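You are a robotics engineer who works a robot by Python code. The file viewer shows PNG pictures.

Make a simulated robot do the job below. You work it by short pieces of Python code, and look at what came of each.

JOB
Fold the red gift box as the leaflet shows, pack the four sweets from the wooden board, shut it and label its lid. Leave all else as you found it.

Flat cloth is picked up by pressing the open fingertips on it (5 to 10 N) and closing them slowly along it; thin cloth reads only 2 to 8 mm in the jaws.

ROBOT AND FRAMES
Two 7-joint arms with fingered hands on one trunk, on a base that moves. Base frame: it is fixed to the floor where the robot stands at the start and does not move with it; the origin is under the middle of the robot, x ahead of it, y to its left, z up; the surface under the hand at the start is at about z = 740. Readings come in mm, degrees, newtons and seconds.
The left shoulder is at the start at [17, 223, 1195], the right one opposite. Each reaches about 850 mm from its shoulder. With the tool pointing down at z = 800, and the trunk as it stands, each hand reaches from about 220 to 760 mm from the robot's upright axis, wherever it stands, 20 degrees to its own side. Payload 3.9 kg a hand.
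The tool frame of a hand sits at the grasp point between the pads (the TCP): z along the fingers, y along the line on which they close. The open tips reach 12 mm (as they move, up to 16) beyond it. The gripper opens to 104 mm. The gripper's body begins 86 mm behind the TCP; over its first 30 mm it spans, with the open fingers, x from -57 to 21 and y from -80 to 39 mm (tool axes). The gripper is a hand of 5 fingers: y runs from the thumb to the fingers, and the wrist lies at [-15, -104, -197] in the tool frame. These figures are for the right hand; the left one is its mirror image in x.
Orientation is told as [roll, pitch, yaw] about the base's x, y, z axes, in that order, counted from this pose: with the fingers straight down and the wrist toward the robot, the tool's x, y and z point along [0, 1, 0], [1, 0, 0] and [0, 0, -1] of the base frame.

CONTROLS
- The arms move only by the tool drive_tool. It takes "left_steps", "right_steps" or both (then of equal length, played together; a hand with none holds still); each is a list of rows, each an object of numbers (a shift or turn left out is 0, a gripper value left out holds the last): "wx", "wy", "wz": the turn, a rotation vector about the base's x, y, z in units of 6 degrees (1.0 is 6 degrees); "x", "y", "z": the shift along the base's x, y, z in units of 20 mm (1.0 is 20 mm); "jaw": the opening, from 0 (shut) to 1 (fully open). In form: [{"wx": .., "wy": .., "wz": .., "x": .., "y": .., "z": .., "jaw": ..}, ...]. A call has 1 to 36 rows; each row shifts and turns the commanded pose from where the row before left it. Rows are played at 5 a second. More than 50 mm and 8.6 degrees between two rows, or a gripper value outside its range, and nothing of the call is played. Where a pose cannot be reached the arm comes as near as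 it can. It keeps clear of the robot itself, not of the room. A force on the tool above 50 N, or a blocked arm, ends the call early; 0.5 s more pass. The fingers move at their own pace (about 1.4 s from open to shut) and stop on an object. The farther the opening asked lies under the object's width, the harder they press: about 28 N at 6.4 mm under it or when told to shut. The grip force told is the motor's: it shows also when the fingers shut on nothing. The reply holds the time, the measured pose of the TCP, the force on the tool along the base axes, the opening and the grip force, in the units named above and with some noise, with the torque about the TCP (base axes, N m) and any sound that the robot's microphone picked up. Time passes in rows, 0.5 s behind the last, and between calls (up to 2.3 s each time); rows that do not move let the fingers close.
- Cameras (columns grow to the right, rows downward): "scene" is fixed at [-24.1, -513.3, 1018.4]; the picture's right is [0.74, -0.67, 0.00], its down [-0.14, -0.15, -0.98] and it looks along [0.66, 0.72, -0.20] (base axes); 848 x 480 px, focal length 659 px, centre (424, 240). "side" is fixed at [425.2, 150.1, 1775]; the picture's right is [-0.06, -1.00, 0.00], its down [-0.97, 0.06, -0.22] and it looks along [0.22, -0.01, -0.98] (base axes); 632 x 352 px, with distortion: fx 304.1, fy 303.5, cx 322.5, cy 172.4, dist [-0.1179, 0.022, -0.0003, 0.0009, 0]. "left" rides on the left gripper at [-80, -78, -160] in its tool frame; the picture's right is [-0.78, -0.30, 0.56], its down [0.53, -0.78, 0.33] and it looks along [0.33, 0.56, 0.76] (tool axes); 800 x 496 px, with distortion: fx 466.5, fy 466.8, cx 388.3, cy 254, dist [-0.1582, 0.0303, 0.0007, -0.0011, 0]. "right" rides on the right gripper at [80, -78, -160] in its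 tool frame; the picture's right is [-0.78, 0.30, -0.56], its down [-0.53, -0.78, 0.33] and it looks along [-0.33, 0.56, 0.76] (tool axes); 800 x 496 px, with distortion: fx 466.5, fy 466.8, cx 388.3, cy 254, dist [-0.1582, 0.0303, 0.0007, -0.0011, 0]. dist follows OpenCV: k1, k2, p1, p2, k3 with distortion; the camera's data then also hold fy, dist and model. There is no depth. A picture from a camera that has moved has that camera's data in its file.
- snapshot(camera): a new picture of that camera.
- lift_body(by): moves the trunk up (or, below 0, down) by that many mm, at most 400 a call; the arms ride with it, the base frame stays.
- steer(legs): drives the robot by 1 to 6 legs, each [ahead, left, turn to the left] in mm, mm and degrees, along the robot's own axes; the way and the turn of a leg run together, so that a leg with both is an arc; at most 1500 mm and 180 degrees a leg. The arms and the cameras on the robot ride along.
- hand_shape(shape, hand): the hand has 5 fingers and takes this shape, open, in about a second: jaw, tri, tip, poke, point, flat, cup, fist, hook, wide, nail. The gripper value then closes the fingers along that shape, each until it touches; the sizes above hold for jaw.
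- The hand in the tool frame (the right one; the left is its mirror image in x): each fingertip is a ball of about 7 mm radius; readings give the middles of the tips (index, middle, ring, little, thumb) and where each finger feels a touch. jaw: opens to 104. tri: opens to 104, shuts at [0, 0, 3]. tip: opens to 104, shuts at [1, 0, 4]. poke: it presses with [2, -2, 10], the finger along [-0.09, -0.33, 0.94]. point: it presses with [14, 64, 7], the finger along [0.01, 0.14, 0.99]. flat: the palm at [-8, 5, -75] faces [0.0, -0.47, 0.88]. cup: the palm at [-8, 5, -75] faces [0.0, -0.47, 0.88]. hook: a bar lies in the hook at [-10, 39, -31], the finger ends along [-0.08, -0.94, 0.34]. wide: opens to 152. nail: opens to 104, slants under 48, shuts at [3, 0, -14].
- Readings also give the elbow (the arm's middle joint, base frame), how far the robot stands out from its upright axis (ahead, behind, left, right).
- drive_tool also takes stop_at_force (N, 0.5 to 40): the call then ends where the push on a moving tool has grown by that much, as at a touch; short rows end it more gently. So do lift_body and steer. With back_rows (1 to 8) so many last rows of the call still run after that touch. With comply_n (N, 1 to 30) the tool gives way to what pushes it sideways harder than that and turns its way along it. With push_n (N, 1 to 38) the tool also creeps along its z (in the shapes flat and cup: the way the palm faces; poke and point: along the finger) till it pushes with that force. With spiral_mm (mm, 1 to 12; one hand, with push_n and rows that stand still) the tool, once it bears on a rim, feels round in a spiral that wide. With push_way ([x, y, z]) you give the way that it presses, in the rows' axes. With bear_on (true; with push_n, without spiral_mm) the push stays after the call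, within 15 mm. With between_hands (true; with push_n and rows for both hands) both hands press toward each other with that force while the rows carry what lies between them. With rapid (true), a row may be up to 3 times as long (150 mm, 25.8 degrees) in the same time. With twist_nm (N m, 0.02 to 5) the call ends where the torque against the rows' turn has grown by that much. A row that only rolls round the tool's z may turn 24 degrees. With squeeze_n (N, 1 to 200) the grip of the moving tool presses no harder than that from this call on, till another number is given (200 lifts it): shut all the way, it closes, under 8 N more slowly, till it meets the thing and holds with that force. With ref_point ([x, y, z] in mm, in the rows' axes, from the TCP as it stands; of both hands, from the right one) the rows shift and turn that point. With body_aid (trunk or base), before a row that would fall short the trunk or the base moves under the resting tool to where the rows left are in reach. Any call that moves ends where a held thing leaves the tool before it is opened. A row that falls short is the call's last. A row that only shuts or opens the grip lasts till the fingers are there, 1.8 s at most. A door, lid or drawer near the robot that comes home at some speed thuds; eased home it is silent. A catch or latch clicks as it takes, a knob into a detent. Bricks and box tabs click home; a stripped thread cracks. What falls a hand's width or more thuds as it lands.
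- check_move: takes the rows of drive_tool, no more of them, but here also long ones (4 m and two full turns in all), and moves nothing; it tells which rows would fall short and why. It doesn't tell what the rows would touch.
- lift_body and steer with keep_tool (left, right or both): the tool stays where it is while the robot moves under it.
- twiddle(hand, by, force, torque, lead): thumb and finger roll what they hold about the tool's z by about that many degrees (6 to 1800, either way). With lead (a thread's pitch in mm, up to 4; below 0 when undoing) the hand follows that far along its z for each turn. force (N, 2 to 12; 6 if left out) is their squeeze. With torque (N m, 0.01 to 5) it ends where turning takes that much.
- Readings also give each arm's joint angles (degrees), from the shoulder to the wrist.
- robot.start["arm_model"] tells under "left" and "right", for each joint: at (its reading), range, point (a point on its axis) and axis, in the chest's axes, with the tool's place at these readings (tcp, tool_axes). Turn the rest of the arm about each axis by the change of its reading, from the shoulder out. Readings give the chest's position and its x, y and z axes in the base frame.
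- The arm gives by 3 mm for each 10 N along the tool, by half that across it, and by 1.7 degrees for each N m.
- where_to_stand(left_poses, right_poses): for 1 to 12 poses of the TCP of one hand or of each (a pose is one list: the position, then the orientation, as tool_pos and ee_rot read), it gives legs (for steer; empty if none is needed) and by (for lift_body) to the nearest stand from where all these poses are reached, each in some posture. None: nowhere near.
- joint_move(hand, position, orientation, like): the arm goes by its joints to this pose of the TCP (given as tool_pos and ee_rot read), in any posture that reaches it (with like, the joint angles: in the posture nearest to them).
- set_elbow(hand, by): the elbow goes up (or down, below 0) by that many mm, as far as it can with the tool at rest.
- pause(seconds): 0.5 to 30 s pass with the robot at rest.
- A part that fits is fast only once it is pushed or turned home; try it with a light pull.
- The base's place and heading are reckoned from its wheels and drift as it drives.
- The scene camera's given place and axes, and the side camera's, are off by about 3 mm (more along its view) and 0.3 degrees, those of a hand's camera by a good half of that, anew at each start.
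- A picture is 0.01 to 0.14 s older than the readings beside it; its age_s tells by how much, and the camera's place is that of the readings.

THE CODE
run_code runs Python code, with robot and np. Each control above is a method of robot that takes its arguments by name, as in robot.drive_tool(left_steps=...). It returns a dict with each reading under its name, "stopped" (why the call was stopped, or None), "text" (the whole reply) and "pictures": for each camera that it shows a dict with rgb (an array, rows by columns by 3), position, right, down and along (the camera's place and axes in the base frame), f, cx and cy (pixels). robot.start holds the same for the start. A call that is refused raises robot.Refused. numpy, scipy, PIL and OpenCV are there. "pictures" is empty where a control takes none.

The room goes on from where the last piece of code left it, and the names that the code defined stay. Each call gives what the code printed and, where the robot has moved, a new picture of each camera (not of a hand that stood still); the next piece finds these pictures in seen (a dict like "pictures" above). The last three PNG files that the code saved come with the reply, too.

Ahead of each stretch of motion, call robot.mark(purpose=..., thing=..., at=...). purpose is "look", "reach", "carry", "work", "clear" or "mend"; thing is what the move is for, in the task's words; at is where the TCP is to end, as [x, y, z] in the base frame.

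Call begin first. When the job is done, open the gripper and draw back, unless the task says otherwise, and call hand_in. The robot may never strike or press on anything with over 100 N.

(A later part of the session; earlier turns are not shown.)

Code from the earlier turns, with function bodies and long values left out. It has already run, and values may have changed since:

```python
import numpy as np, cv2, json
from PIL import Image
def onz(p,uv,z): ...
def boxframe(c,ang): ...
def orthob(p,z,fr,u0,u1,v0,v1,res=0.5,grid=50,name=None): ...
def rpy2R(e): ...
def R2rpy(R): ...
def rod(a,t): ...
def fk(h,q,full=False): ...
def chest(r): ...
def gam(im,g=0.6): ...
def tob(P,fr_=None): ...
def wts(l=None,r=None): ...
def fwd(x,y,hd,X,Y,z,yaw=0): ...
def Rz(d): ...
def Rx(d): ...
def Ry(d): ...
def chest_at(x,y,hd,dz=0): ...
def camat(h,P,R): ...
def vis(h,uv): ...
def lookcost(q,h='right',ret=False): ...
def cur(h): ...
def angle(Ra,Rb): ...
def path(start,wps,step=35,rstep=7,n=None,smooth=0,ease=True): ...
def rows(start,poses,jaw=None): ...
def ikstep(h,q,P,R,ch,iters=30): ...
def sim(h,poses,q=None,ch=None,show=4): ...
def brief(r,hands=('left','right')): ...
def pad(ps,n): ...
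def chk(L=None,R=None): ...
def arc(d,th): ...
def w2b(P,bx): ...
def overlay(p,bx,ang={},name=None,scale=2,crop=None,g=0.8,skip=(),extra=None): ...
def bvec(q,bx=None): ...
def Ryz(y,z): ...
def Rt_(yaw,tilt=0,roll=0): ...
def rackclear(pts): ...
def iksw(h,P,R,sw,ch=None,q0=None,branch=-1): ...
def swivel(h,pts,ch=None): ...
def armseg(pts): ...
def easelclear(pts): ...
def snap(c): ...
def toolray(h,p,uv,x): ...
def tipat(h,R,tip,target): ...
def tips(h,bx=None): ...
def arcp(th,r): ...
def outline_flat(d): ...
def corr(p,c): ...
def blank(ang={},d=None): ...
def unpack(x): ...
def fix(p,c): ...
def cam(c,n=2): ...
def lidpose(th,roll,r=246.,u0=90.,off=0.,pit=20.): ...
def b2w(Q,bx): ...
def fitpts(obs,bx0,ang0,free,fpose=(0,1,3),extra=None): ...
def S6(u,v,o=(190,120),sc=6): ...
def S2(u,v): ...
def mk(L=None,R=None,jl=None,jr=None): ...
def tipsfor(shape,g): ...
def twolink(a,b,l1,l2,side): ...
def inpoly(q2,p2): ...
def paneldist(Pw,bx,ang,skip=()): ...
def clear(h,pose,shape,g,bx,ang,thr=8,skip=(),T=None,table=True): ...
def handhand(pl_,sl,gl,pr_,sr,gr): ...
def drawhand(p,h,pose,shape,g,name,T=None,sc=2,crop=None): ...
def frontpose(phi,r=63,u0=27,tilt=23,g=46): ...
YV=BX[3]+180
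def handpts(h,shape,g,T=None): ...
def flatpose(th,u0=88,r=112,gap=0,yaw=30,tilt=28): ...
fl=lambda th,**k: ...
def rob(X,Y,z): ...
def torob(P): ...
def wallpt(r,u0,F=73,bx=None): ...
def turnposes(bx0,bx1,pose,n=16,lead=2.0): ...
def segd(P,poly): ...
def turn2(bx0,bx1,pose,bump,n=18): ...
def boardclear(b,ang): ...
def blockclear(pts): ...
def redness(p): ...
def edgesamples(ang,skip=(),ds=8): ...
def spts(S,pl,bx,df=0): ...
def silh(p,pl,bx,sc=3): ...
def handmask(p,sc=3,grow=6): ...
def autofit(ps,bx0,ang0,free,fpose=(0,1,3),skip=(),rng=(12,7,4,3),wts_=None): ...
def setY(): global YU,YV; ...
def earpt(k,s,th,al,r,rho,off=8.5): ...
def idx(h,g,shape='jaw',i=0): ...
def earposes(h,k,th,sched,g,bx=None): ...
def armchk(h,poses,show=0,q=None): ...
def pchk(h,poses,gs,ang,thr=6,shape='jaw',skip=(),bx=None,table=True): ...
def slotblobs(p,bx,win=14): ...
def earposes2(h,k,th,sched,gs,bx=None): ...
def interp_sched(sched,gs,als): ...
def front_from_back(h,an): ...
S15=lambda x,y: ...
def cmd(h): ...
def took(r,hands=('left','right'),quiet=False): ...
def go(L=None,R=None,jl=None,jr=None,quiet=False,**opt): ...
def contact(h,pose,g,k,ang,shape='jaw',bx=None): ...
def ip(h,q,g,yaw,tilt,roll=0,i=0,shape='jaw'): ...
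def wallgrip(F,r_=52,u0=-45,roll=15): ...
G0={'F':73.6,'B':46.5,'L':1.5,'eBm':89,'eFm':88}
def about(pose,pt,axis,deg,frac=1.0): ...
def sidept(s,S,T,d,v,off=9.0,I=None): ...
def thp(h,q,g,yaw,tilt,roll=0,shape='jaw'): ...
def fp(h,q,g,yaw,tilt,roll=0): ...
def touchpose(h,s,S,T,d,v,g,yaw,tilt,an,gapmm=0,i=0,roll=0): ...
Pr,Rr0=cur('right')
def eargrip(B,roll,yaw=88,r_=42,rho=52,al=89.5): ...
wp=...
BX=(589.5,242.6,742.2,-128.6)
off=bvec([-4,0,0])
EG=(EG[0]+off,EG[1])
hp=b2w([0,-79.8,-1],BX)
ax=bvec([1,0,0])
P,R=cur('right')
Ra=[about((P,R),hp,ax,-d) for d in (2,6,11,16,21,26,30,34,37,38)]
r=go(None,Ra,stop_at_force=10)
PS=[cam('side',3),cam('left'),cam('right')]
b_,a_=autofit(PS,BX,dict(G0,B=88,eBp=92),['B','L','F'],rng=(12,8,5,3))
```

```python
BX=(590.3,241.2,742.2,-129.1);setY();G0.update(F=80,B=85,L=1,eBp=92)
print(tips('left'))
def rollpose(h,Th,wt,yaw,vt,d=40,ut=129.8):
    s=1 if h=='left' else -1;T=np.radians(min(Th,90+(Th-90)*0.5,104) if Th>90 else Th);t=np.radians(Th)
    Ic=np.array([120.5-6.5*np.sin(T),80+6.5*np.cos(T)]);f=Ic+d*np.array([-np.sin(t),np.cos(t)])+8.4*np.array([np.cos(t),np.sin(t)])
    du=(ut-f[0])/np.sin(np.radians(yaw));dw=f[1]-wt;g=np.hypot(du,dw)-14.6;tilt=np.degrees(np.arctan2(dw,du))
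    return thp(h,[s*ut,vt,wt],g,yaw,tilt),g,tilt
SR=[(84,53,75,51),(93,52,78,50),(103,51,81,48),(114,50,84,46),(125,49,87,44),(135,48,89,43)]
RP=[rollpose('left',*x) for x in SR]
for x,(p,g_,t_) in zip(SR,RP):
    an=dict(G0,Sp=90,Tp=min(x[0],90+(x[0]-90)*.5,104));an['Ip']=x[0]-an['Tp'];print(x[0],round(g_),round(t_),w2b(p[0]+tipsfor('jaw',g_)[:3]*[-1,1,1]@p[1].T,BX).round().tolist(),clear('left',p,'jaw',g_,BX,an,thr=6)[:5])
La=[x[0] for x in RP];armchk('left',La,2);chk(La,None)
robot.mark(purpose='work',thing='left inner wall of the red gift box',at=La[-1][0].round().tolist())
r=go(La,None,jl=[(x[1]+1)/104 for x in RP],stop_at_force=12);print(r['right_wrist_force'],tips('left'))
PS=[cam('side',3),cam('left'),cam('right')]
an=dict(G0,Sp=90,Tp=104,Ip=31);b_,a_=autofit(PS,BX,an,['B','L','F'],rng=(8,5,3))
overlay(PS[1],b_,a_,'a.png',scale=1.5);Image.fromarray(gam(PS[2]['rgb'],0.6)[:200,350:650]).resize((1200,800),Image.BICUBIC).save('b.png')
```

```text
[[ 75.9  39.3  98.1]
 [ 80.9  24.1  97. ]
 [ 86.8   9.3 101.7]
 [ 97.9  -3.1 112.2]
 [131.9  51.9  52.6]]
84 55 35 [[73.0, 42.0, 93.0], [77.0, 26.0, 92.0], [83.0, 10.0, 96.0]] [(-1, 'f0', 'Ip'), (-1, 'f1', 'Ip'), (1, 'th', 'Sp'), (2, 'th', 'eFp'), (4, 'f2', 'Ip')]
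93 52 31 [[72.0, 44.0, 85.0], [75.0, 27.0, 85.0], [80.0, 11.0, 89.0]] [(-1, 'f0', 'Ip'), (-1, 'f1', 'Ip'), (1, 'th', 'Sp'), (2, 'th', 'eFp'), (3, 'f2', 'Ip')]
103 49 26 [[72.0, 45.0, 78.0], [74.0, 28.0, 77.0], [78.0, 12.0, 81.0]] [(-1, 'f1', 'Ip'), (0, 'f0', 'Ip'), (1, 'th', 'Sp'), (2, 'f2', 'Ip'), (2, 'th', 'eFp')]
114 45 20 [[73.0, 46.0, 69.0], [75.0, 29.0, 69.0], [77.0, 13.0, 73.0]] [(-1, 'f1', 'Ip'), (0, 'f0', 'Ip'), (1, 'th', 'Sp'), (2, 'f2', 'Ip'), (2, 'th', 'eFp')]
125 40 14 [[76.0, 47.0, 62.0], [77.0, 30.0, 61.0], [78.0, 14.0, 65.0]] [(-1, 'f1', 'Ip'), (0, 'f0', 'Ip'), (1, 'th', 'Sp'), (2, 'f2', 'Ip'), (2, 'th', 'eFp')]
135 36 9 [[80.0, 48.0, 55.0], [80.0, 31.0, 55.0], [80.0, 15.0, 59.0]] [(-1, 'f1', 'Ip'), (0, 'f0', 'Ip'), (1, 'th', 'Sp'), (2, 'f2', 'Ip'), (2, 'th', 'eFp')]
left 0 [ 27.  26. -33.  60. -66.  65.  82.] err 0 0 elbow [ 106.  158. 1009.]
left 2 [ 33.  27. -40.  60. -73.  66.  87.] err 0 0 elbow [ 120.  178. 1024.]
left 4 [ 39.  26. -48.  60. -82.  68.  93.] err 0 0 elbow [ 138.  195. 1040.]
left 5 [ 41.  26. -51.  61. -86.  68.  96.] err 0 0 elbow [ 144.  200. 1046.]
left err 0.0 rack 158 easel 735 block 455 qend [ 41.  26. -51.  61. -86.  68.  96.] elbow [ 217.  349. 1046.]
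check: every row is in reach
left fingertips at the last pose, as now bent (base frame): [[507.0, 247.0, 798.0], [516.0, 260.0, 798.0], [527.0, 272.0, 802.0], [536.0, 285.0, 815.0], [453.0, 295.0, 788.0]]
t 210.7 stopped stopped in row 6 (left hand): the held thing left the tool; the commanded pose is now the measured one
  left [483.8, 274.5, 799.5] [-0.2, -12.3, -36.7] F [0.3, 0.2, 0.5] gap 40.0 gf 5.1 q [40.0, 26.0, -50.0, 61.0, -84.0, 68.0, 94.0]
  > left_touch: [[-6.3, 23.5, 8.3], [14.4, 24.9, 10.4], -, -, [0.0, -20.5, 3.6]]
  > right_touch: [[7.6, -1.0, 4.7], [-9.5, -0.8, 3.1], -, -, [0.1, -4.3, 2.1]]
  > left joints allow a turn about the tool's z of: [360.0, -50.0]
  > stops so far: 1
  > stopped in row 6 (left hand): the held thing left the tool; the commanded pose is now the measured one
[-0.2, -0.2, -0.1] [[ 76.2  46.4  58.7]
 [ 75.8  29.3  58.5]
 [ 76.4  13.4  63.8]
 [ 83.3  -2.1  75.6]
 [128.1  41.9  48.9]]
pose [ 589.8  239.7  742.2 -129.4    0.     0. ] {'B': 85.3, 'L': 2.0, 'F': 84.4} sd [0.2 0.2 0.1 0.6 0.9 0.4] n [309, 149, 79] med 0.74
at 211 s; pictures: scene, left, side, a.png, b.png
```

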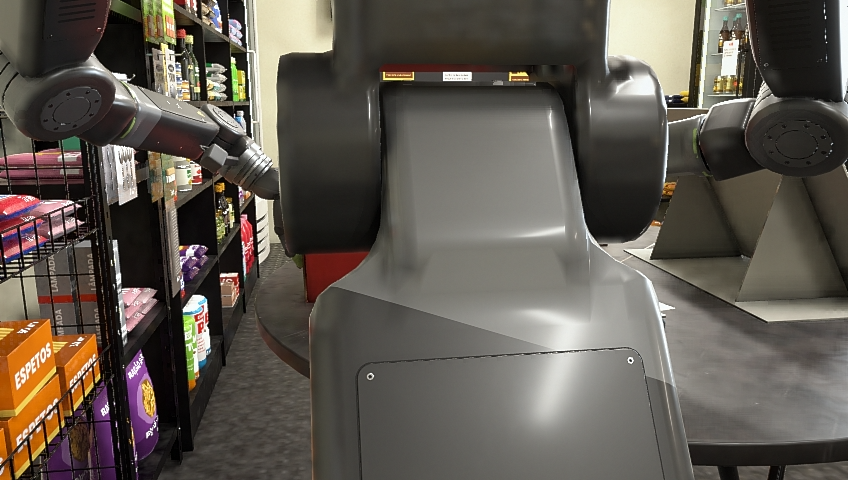

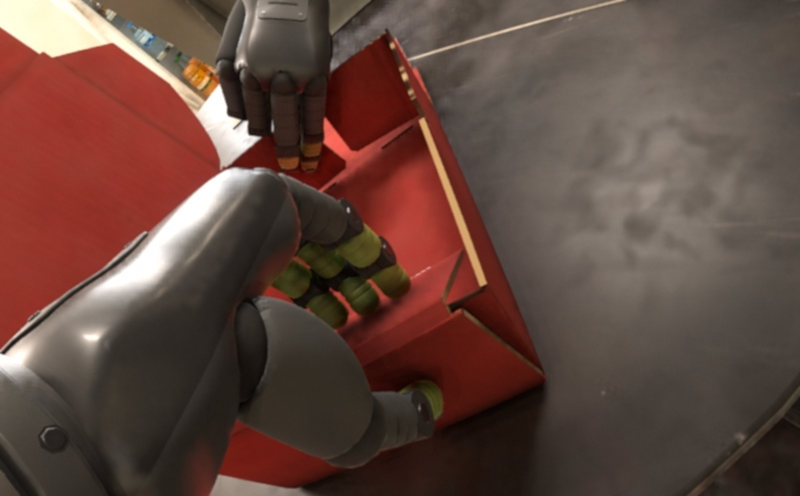

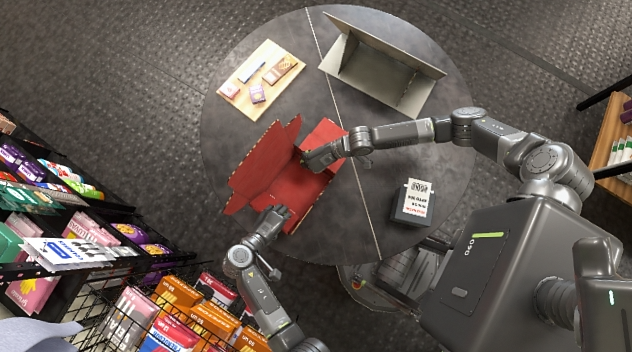

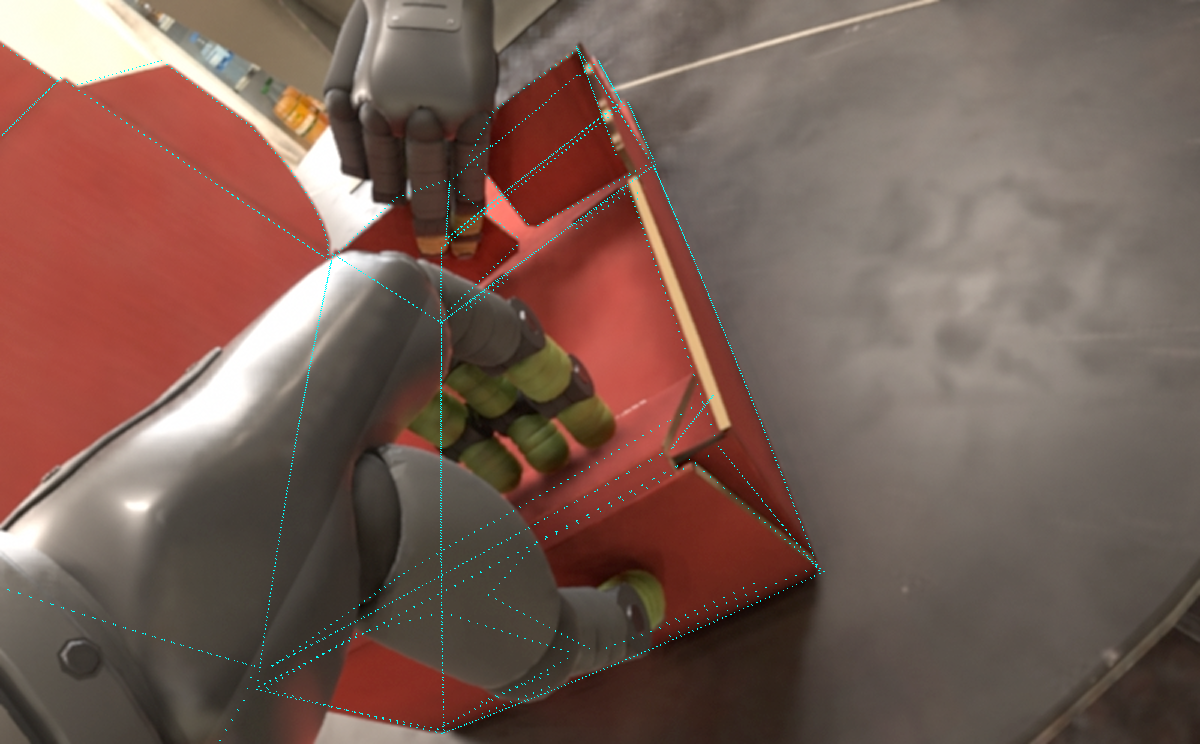

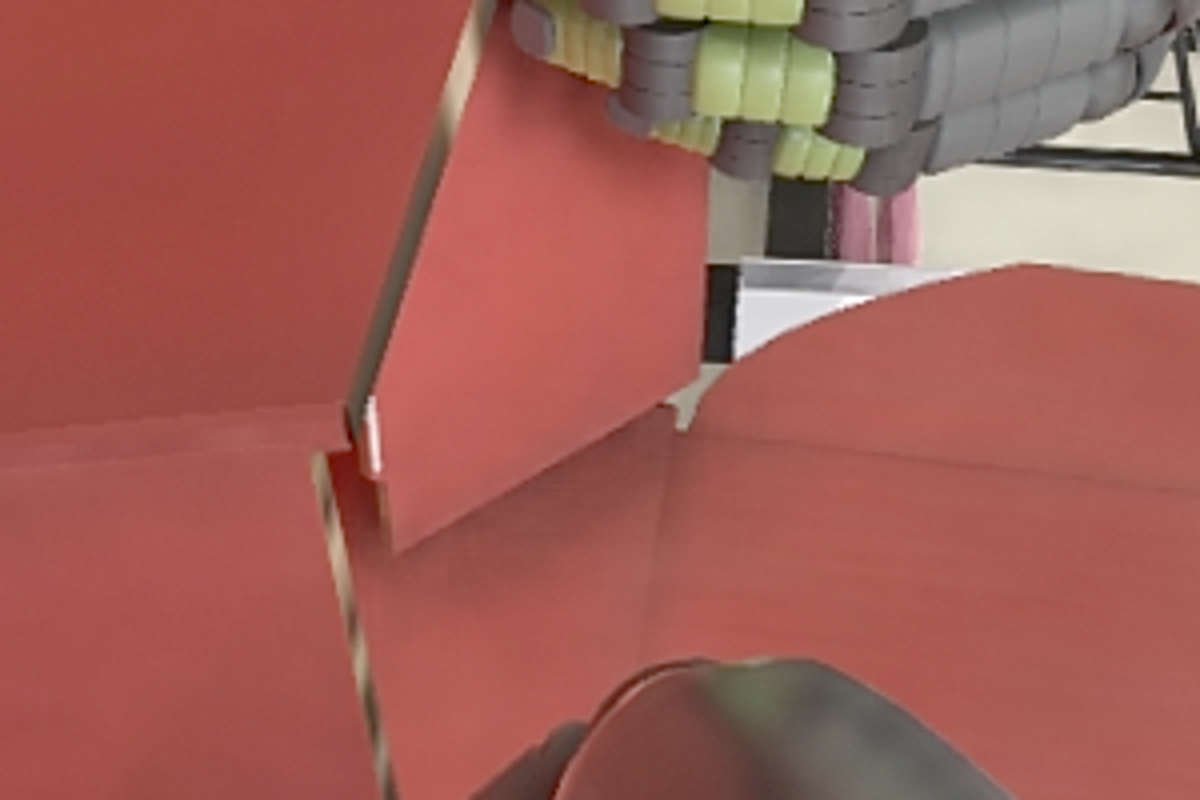

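```python
BX=(589.8,240.0,742.2,-129.3);setY();G0.update(F=84,B=85)
SR=[(138,47.5,89,42),(148,46.5,90,42),(158,45,90,42),(167,44,90,42),(174,43,90,42)]
RP=[rollpose('left',*x,ut=129.0) for x in SR];print([(round(g_),round(t_)) for p,g_,t_ in RP])
def run_roll(h,RP,**opt):
    i=0
    for k in range(6):
        ps=[x[0] for x in RP[i:]];js=[max(0,(x[1]+0.5)/104) for x in RP[i:]]
        r=go(ps,None,jl=js,**opt) if h=='left' else go(None,ps,jr=js,**opt)
        if r['stopped'] and 'left the tool' in r['stopped']:
            g_=r[h+'_finger_gap'];rest=[j for j in range(i,len(RP)) if RP[j][1]<g_-3]
            if not rest: break
            i=rest[0]
        else: break
    return r
r=run_roll('left',RP,stop_at_force=12);print(r['right_wrist_force'],tips('left'))
PS=[cam('side',3),cam('left'),cam('right')]
an=dict(G0,Sp=90,Tp=100,Ip=72);b_,a_=autofit(PS,BX,an,['B','L','F'],rng=(8,5,3))
overlay(PS[1],b_,a_,'a.png',scale=1.5);Image.fromarray(gam(PS[2]['rgb'],0.6)[:200,350:650]).resize((1200,800),Image.BICUBIC).save('b.png')
```

```text
[(34, 8), (29, 3), (23, -1), (17, -5), (13, -7)]
t 212.4 stopped None
  left [481.4, 277.0, 791.4] [0.3, 6.7, -39.2] F [4.6, -2.2, 10.1] gap 31.0 gf 9.8 q [46.0, 25.0, -60.0, 67.0, -100.0, 68.0, 110.0]
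  > left_touch: [[-5.5, 18.2, 5.8], [12.9, 20.9, 11.2], -, -, [-1.4, -12.6, 0.5]]
  > right_touch: [[8.3, -0.4, 3.5], [-8.3, -1.5, 2.4], -, -, [0.1, -3.2, 1.8]]
  > left joints allow a turn about the tool's z of: [60.0, -60.0]
  > stops so far: 1
[0.0, 0.6, 0.1] [[ 85.7  46.1  43.2]
 [ 84.7  29.2  44.1]
 [ 83.5  13.1  46.8]
 [ 86.3  -2.5  59.7]
 [125.7  40.4  49.2]]
pose [ 589.5  240.2  742.2 -129.4    0.     0. ] {'B': 85.4, 'L': 1.4, 'F': 83.8} sd [0.3 0.2 0.1 0.6 0.9 0.5] n [309, 108, 63] med 0.67
at 212 s; pictures: scene, left, side, a.png, b.png
```

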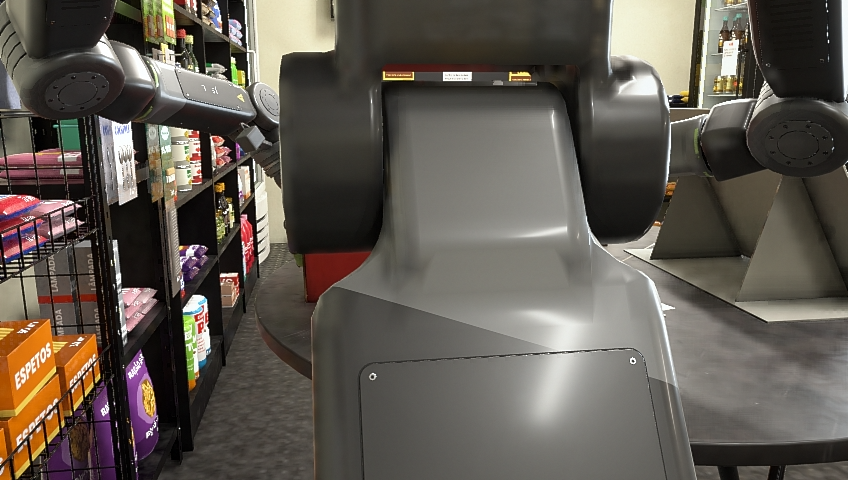

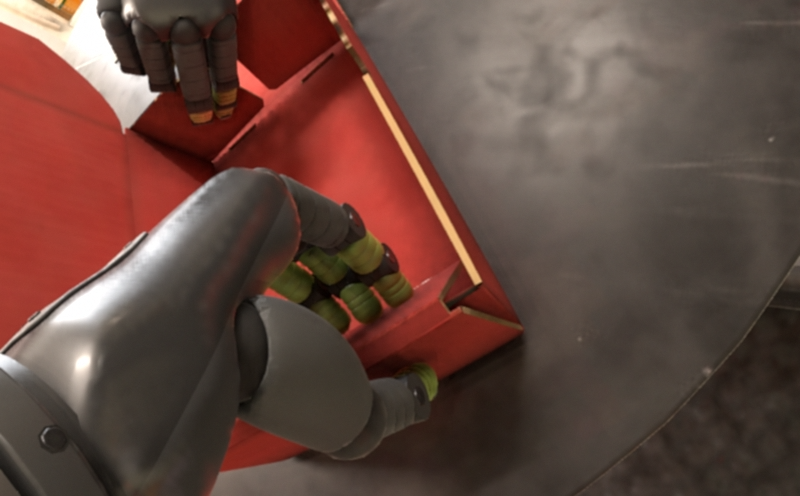

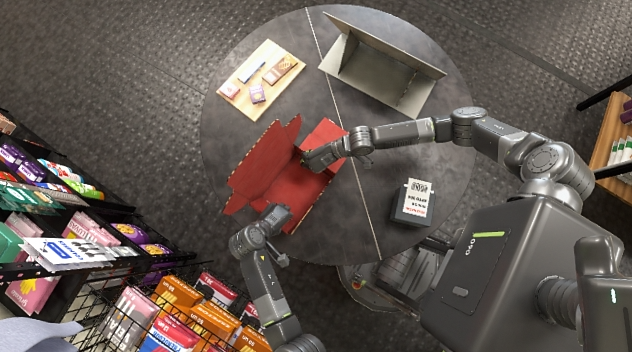

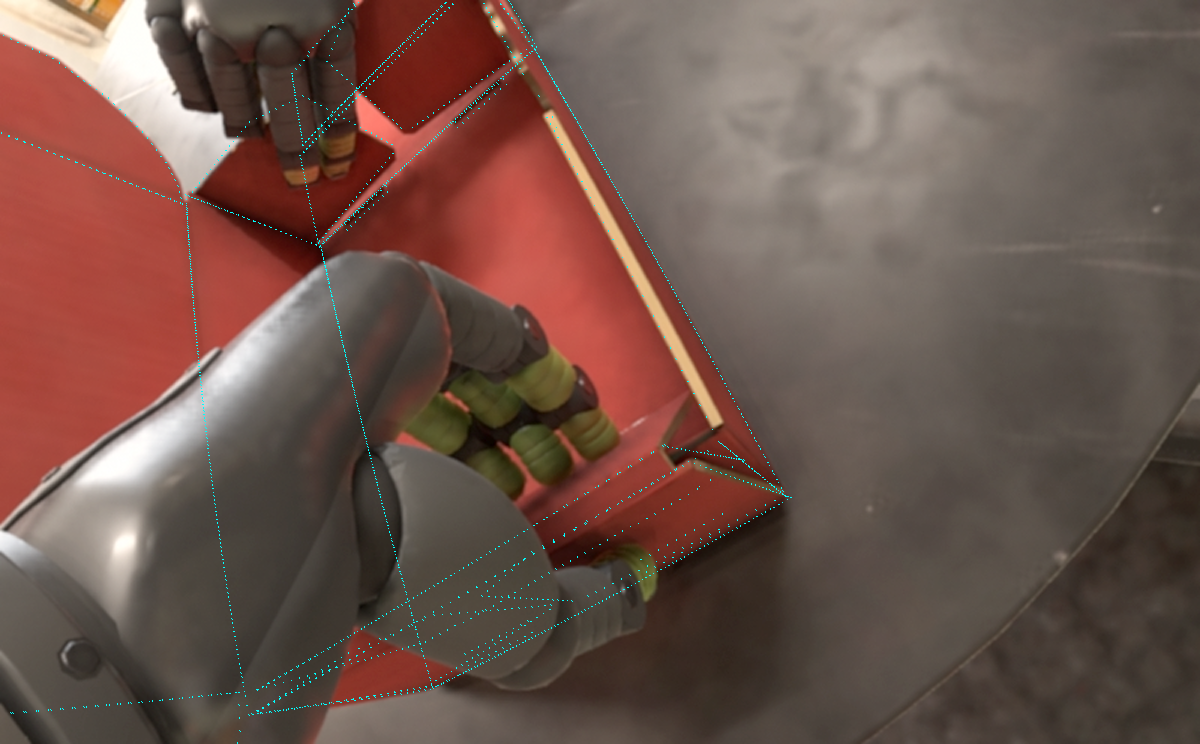

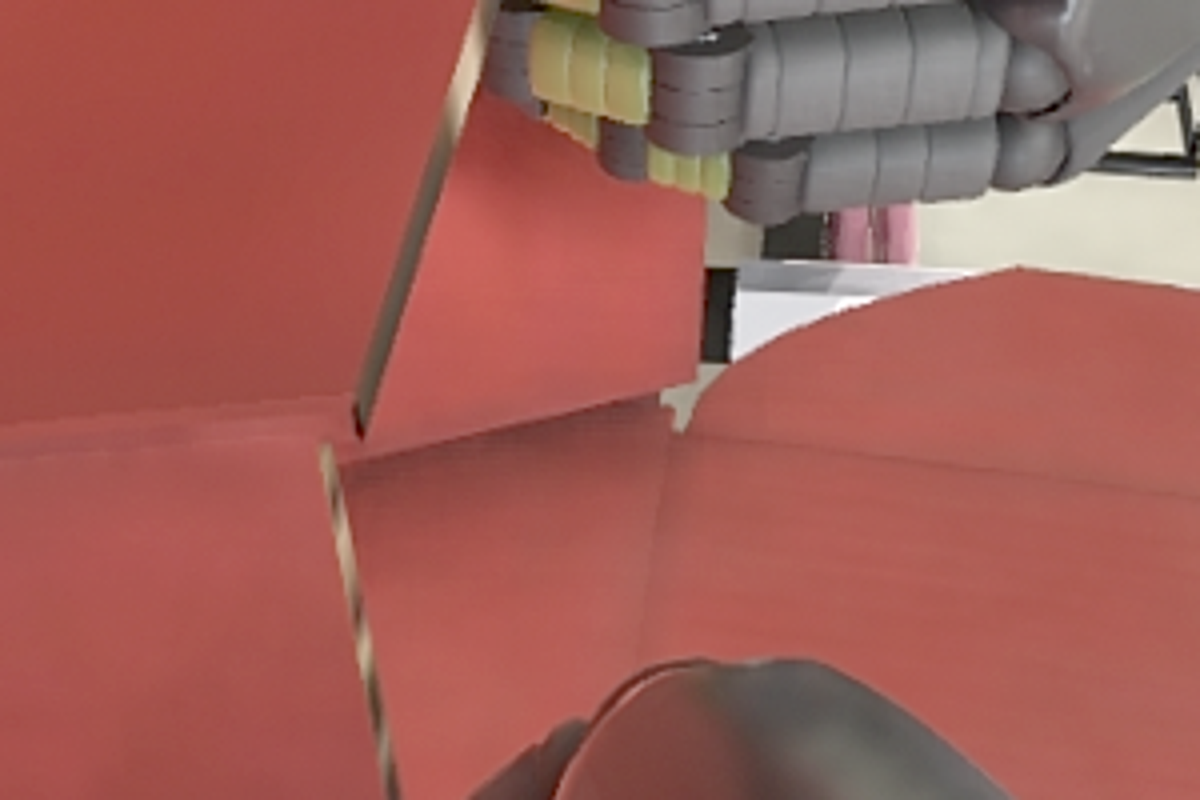

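```python
r=go([cmd('left')]*4,None,jl=0.0);print(r['right_wrist_force'],tips('left'),r['left_moment'])
PS=[cam('side',3),cam('left',4),cam('right')]
Image.fromarray(gam(PS[1]['rgb'],0.6)[200:400,300:600]).resize((1200,800),Image.BICUBIC).save('a.png');Image.fromarray(gam(PS[2]['rgb'],0.6)[:200,350:650]).resize((1200,800),Image.BICUBIC).save('b.png')
```

```text
t 213.3 stopped None
  left [481.2, 277.1, 791.4] [0.4, 6.6, -39.2] F [5.0, -2.7, 10.2] gap 31.0 gf 9.8 q [46.0, 25.0, -60.0, 67.0, -100.0, 68.0, 110.0]
  > left_mean force: [4.11, -2.91, 10.34]
  > left_touch: [[-5.6, 18.5, 6.2], [13.7, 20.7, 11.0], -, -, [-1.0, -12.9, 1.2]]
  > right_mean force: [-0.84, 0.53, -0.12]
  > right_touch: [[7.9, -0.9, 4.0], [-8.9, -0.8, 2.4], -, -, [0.2, -3.7, 2.0]]
  > left joints allow a turn about the tool's z of: [60.0, -60.0]
  > stops so far: 1
[-0.6, 0.9, -0.6] [[ 85.9  46.1  43.2]
 [ 84.9  29.2  44.1]
 [ 84.1  12.6  46.6]
 [ 86.5  -2.5  59.8]
 [126.   40.5  49.2]] [-0.11, -0.27, 0.02]
at 213 s; pictures: scene, side, a.png, b.png
```

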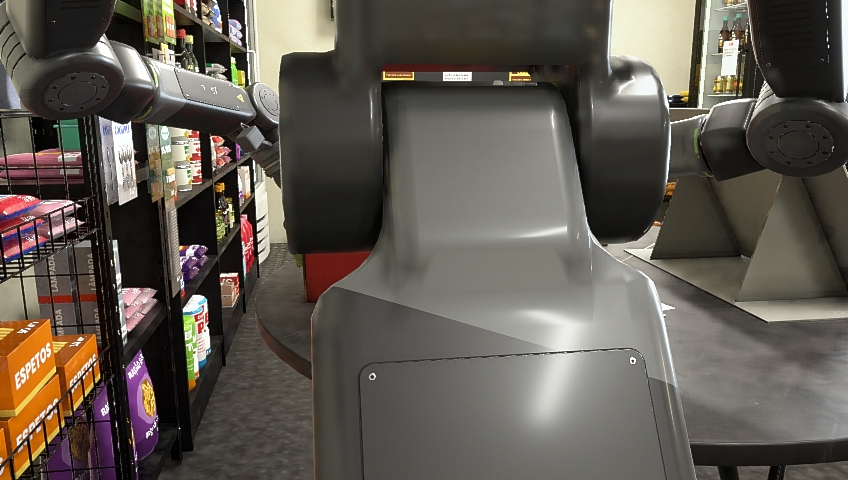

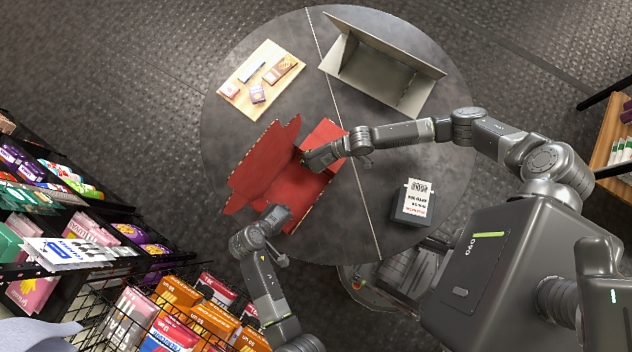

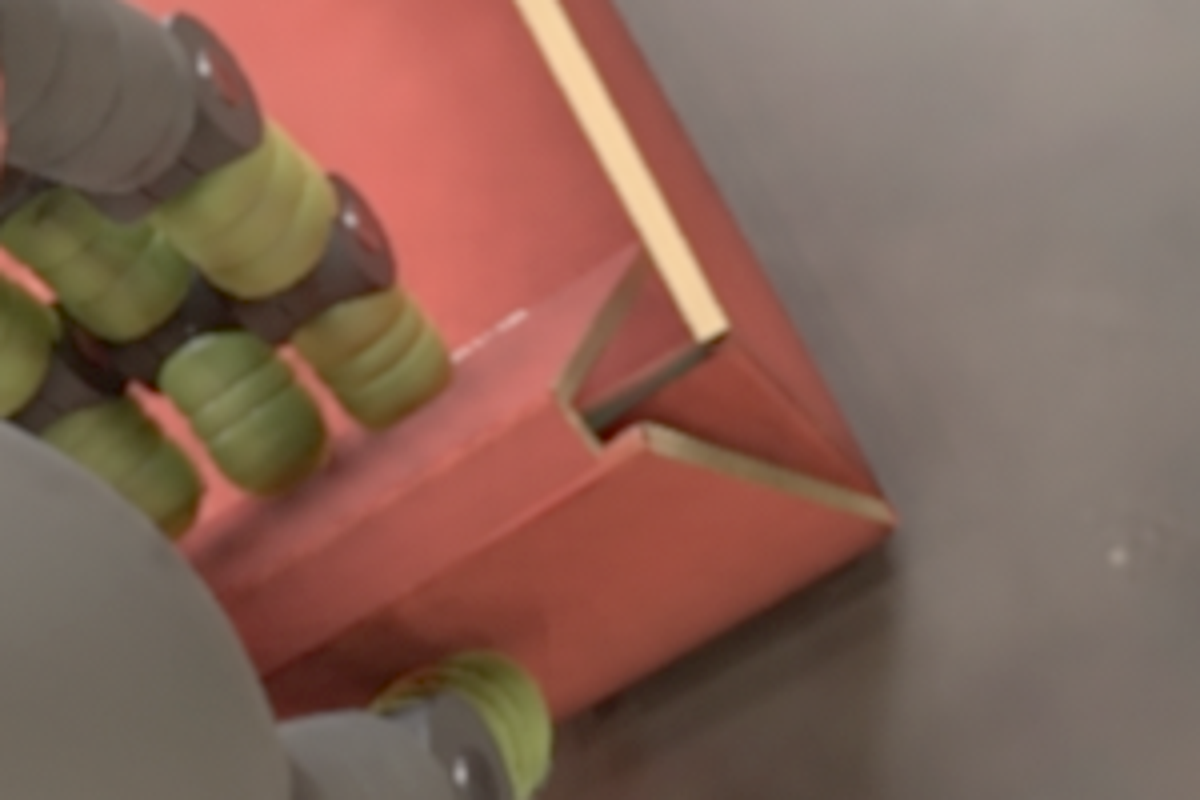

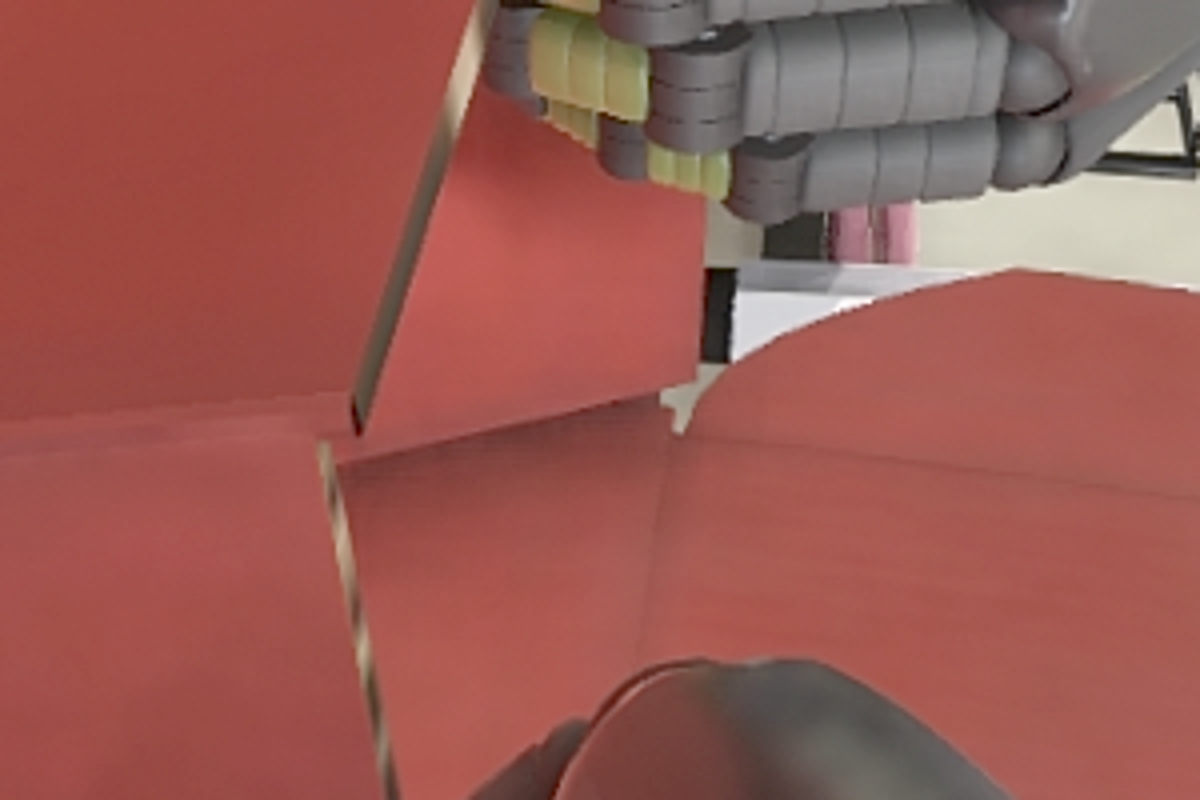

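```python
P,R=cur('left');R2=Rt_(YV-90,-3);P2=P+bvec([1.5,0,-1])
r=go([(P2,R2)]*2,None,jl=36/104,quiet=True);print(r['left_finger_gap'],r['left_finger_force'],r['left_wrist_force'],tips('left')[[0,4]])
P,R=cur('left')
r=go([(P+bvec([6,0,0])*f,R) for f in (0.3,0.7,1,1,1)],None,jl=0.0);print(r['right_wrist_force'],tips('left'))
PS=[cam('side',3),cam('left',4),cam('right')]
Image.fromarray(gam(PS[1]['rgb'],0.6)[200:400,300:600]).resize((1200,800),Image.BICUBIC).save('a.png');Image.fromarray(gam(PS[2]['rgb'],0.6)[:200,350:650]).resize((1200,800),Image.BICUBIC).save('b.png')
```

```text
34.7 0.1 [0.4, 0.9, 2.6] [[ 83.9  45.   42.3]
 [128.9  38.5  46.8]]
t 216.5 stopped None
  left [477.6, 280.0, 790.2] [0.3, 3.2, -39.5] F [0.4, -1.0, 0.4] gap 23.1 gf 18.6 q [45.0, 26.0, -58.0, 65.0, -97.0, 67.0, 106.0]
  > left_mean force: [0.25, -0.07, 0.19]
  > left_touch: [[-5.7, 14.4, 6.2], [10.7, 14.5, 6.0], [26.8, 12.9, 2.8], -, [-0.8, -9.2, 2.2]]
  > right_mean force: [-0.62, 0.41, 0.73]
  > right_touch: [[3.2, -1.0, 4.7], [-9.2, -0.3, 4.0], -, -, [-2.0, -4.5, 1.7]]
  > left joints allow a turn about the tool's z of: [70.0, -60.0]
  > stops so far: 1
[-1.6, 0.3, 0.1] [[ 91.9  46.2  43.3]
 [ 92.5  29.1  43.2]
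 [ 94.   12.5  47.9]
 [ 93.2  -3.   59.1]
 [125.4  40.5  46.8]]
at 217 s; pictures: scene, left, side, a.png, b.png
```

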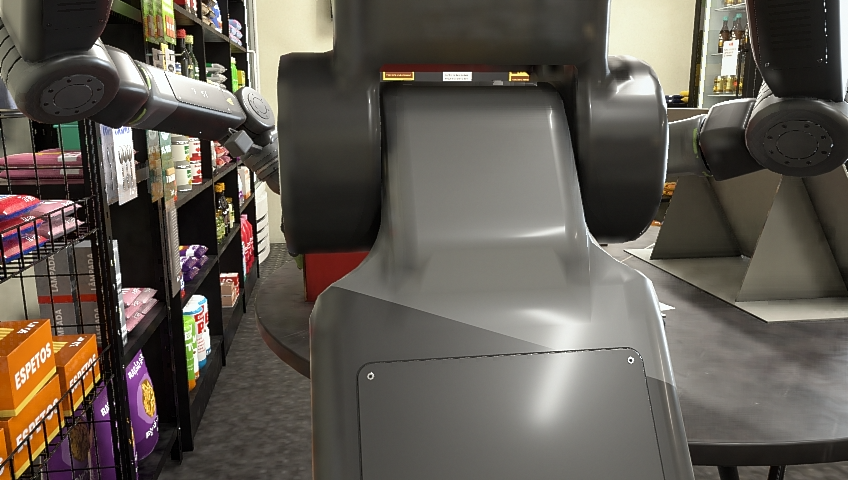

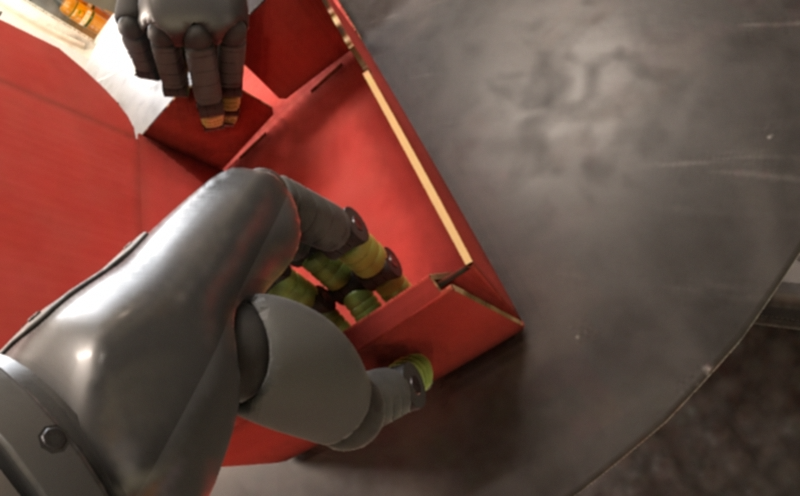

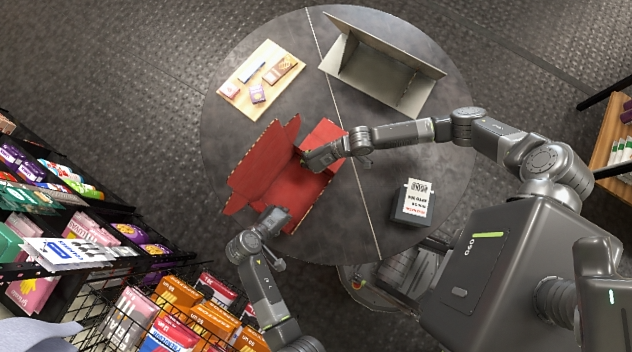

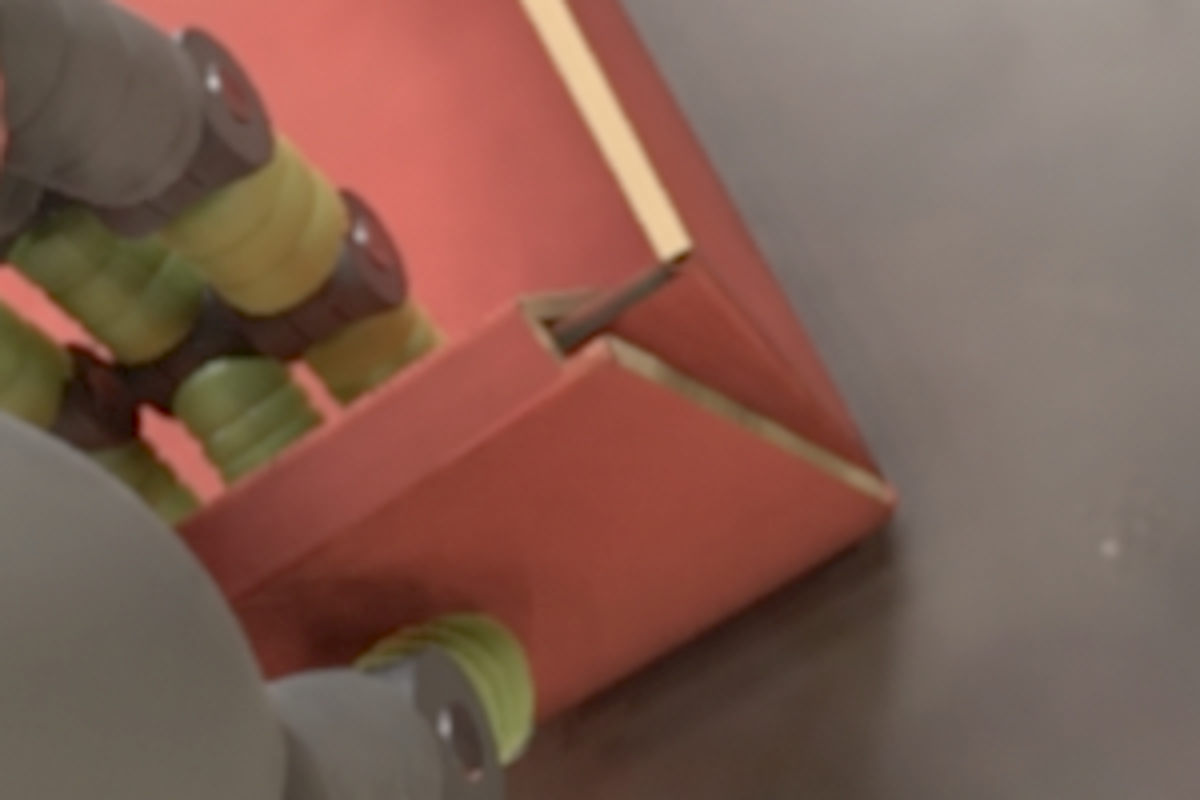

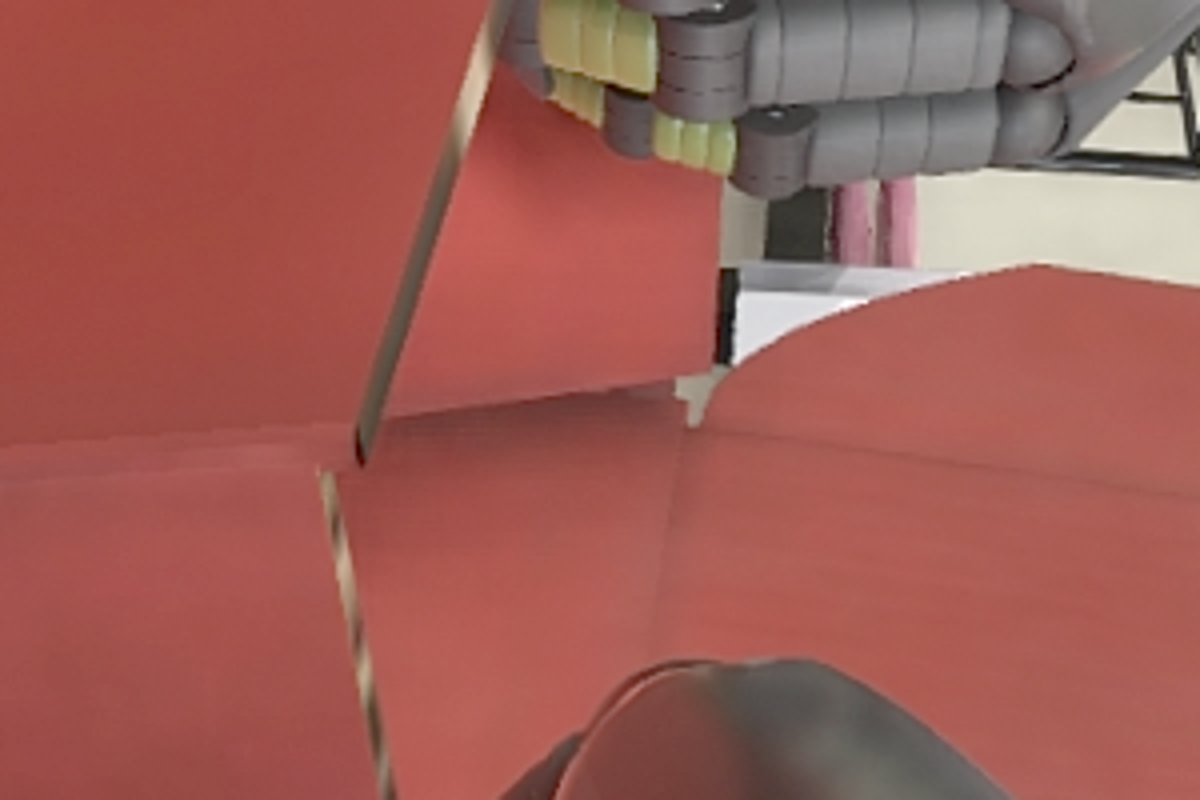

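```python
P,R=cur('left');R2=Rt_(YV-90,-2)
r=go([(P,R),(P+bvec([0,0,-2]),R),(P+bvec([-1,-2,-10]),R2),(P+bvec([-2,-3,-17]),R2)],None,jl=[38/104]*4,quiet=True);print(r['stopped'],r['left_finger_gap'],r['left_finger_force'],r['left_wrist_force'],tips('left')[[0,4]],r.get('left_touch'))
P,R=cur('left')
r=go([(P+bvec([7,0,0])*f,R) for f in (0.2,0.5,0.8,1,1,1)],None,jl=0.0);print(r['right_wrist_force'],tips('left'))
PS=[cam('side',3),cam('left',4),cam('right')]
Image.fromarray(gam(PS[1]['rgb'],0.6)[170:370,300:600]).resize((1200,800),Image.BICUBIC).save('a.png');Image.fromarray(gam(PS[2]['rgb'],0.6)[:200,350:650]).resize((1200,800),Image.BICUBIC).save('b.png')
```

```text
None 40.0 0.0 [2.2, -0.4, 2.2] [[ 82.5  43.9  27.2]
 [137.1  38.3  28.7]] [[-6.2, 22.4, 7.3], [11.1, 22.2, 7.3], None, None, None]
t 220.6 stopped None
  left [473.3, 285.7, 772.3] [0.2, 2.2, -38.8] F [-1.5, 0.6, 0.4] gap 26.2 gf 28.4 q [44.0, 25.0, -58.0, 61.0, -95.0, 66.0, 102.0]
  > left_mean force: [0.9, -0.44, 0.28]
  > left_touch: [[-5.6, 17.3, 4.1], [10.6, 17.0, 3.2], [27.7, 17.1, 0.9], -, [0.0, -0.4, -0.9]]
  > right_mean force: [-0.9, 0.4, 1.76]
  > right_touch: [[8.3, -1.0, 4.2], [-8.7, -1.4, 3.4], -, -, [0.6, -3.7, 1.8]]
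  > left joints allow a turn about the tool's z of: [50.0, -60.0]
  > stops so far: 1
[0.9, 0.6, 2.0] [[ 97.1  43.8  25.9]
 [ 96.9  26.8  25.8]
 [ 97.2   9.3  29.5]
 [ 95.8  -3.7  42.3]
 [123.1  38.2  31.1]]
at 221 s; pictures: scene, left, side, a.png, b.png
```

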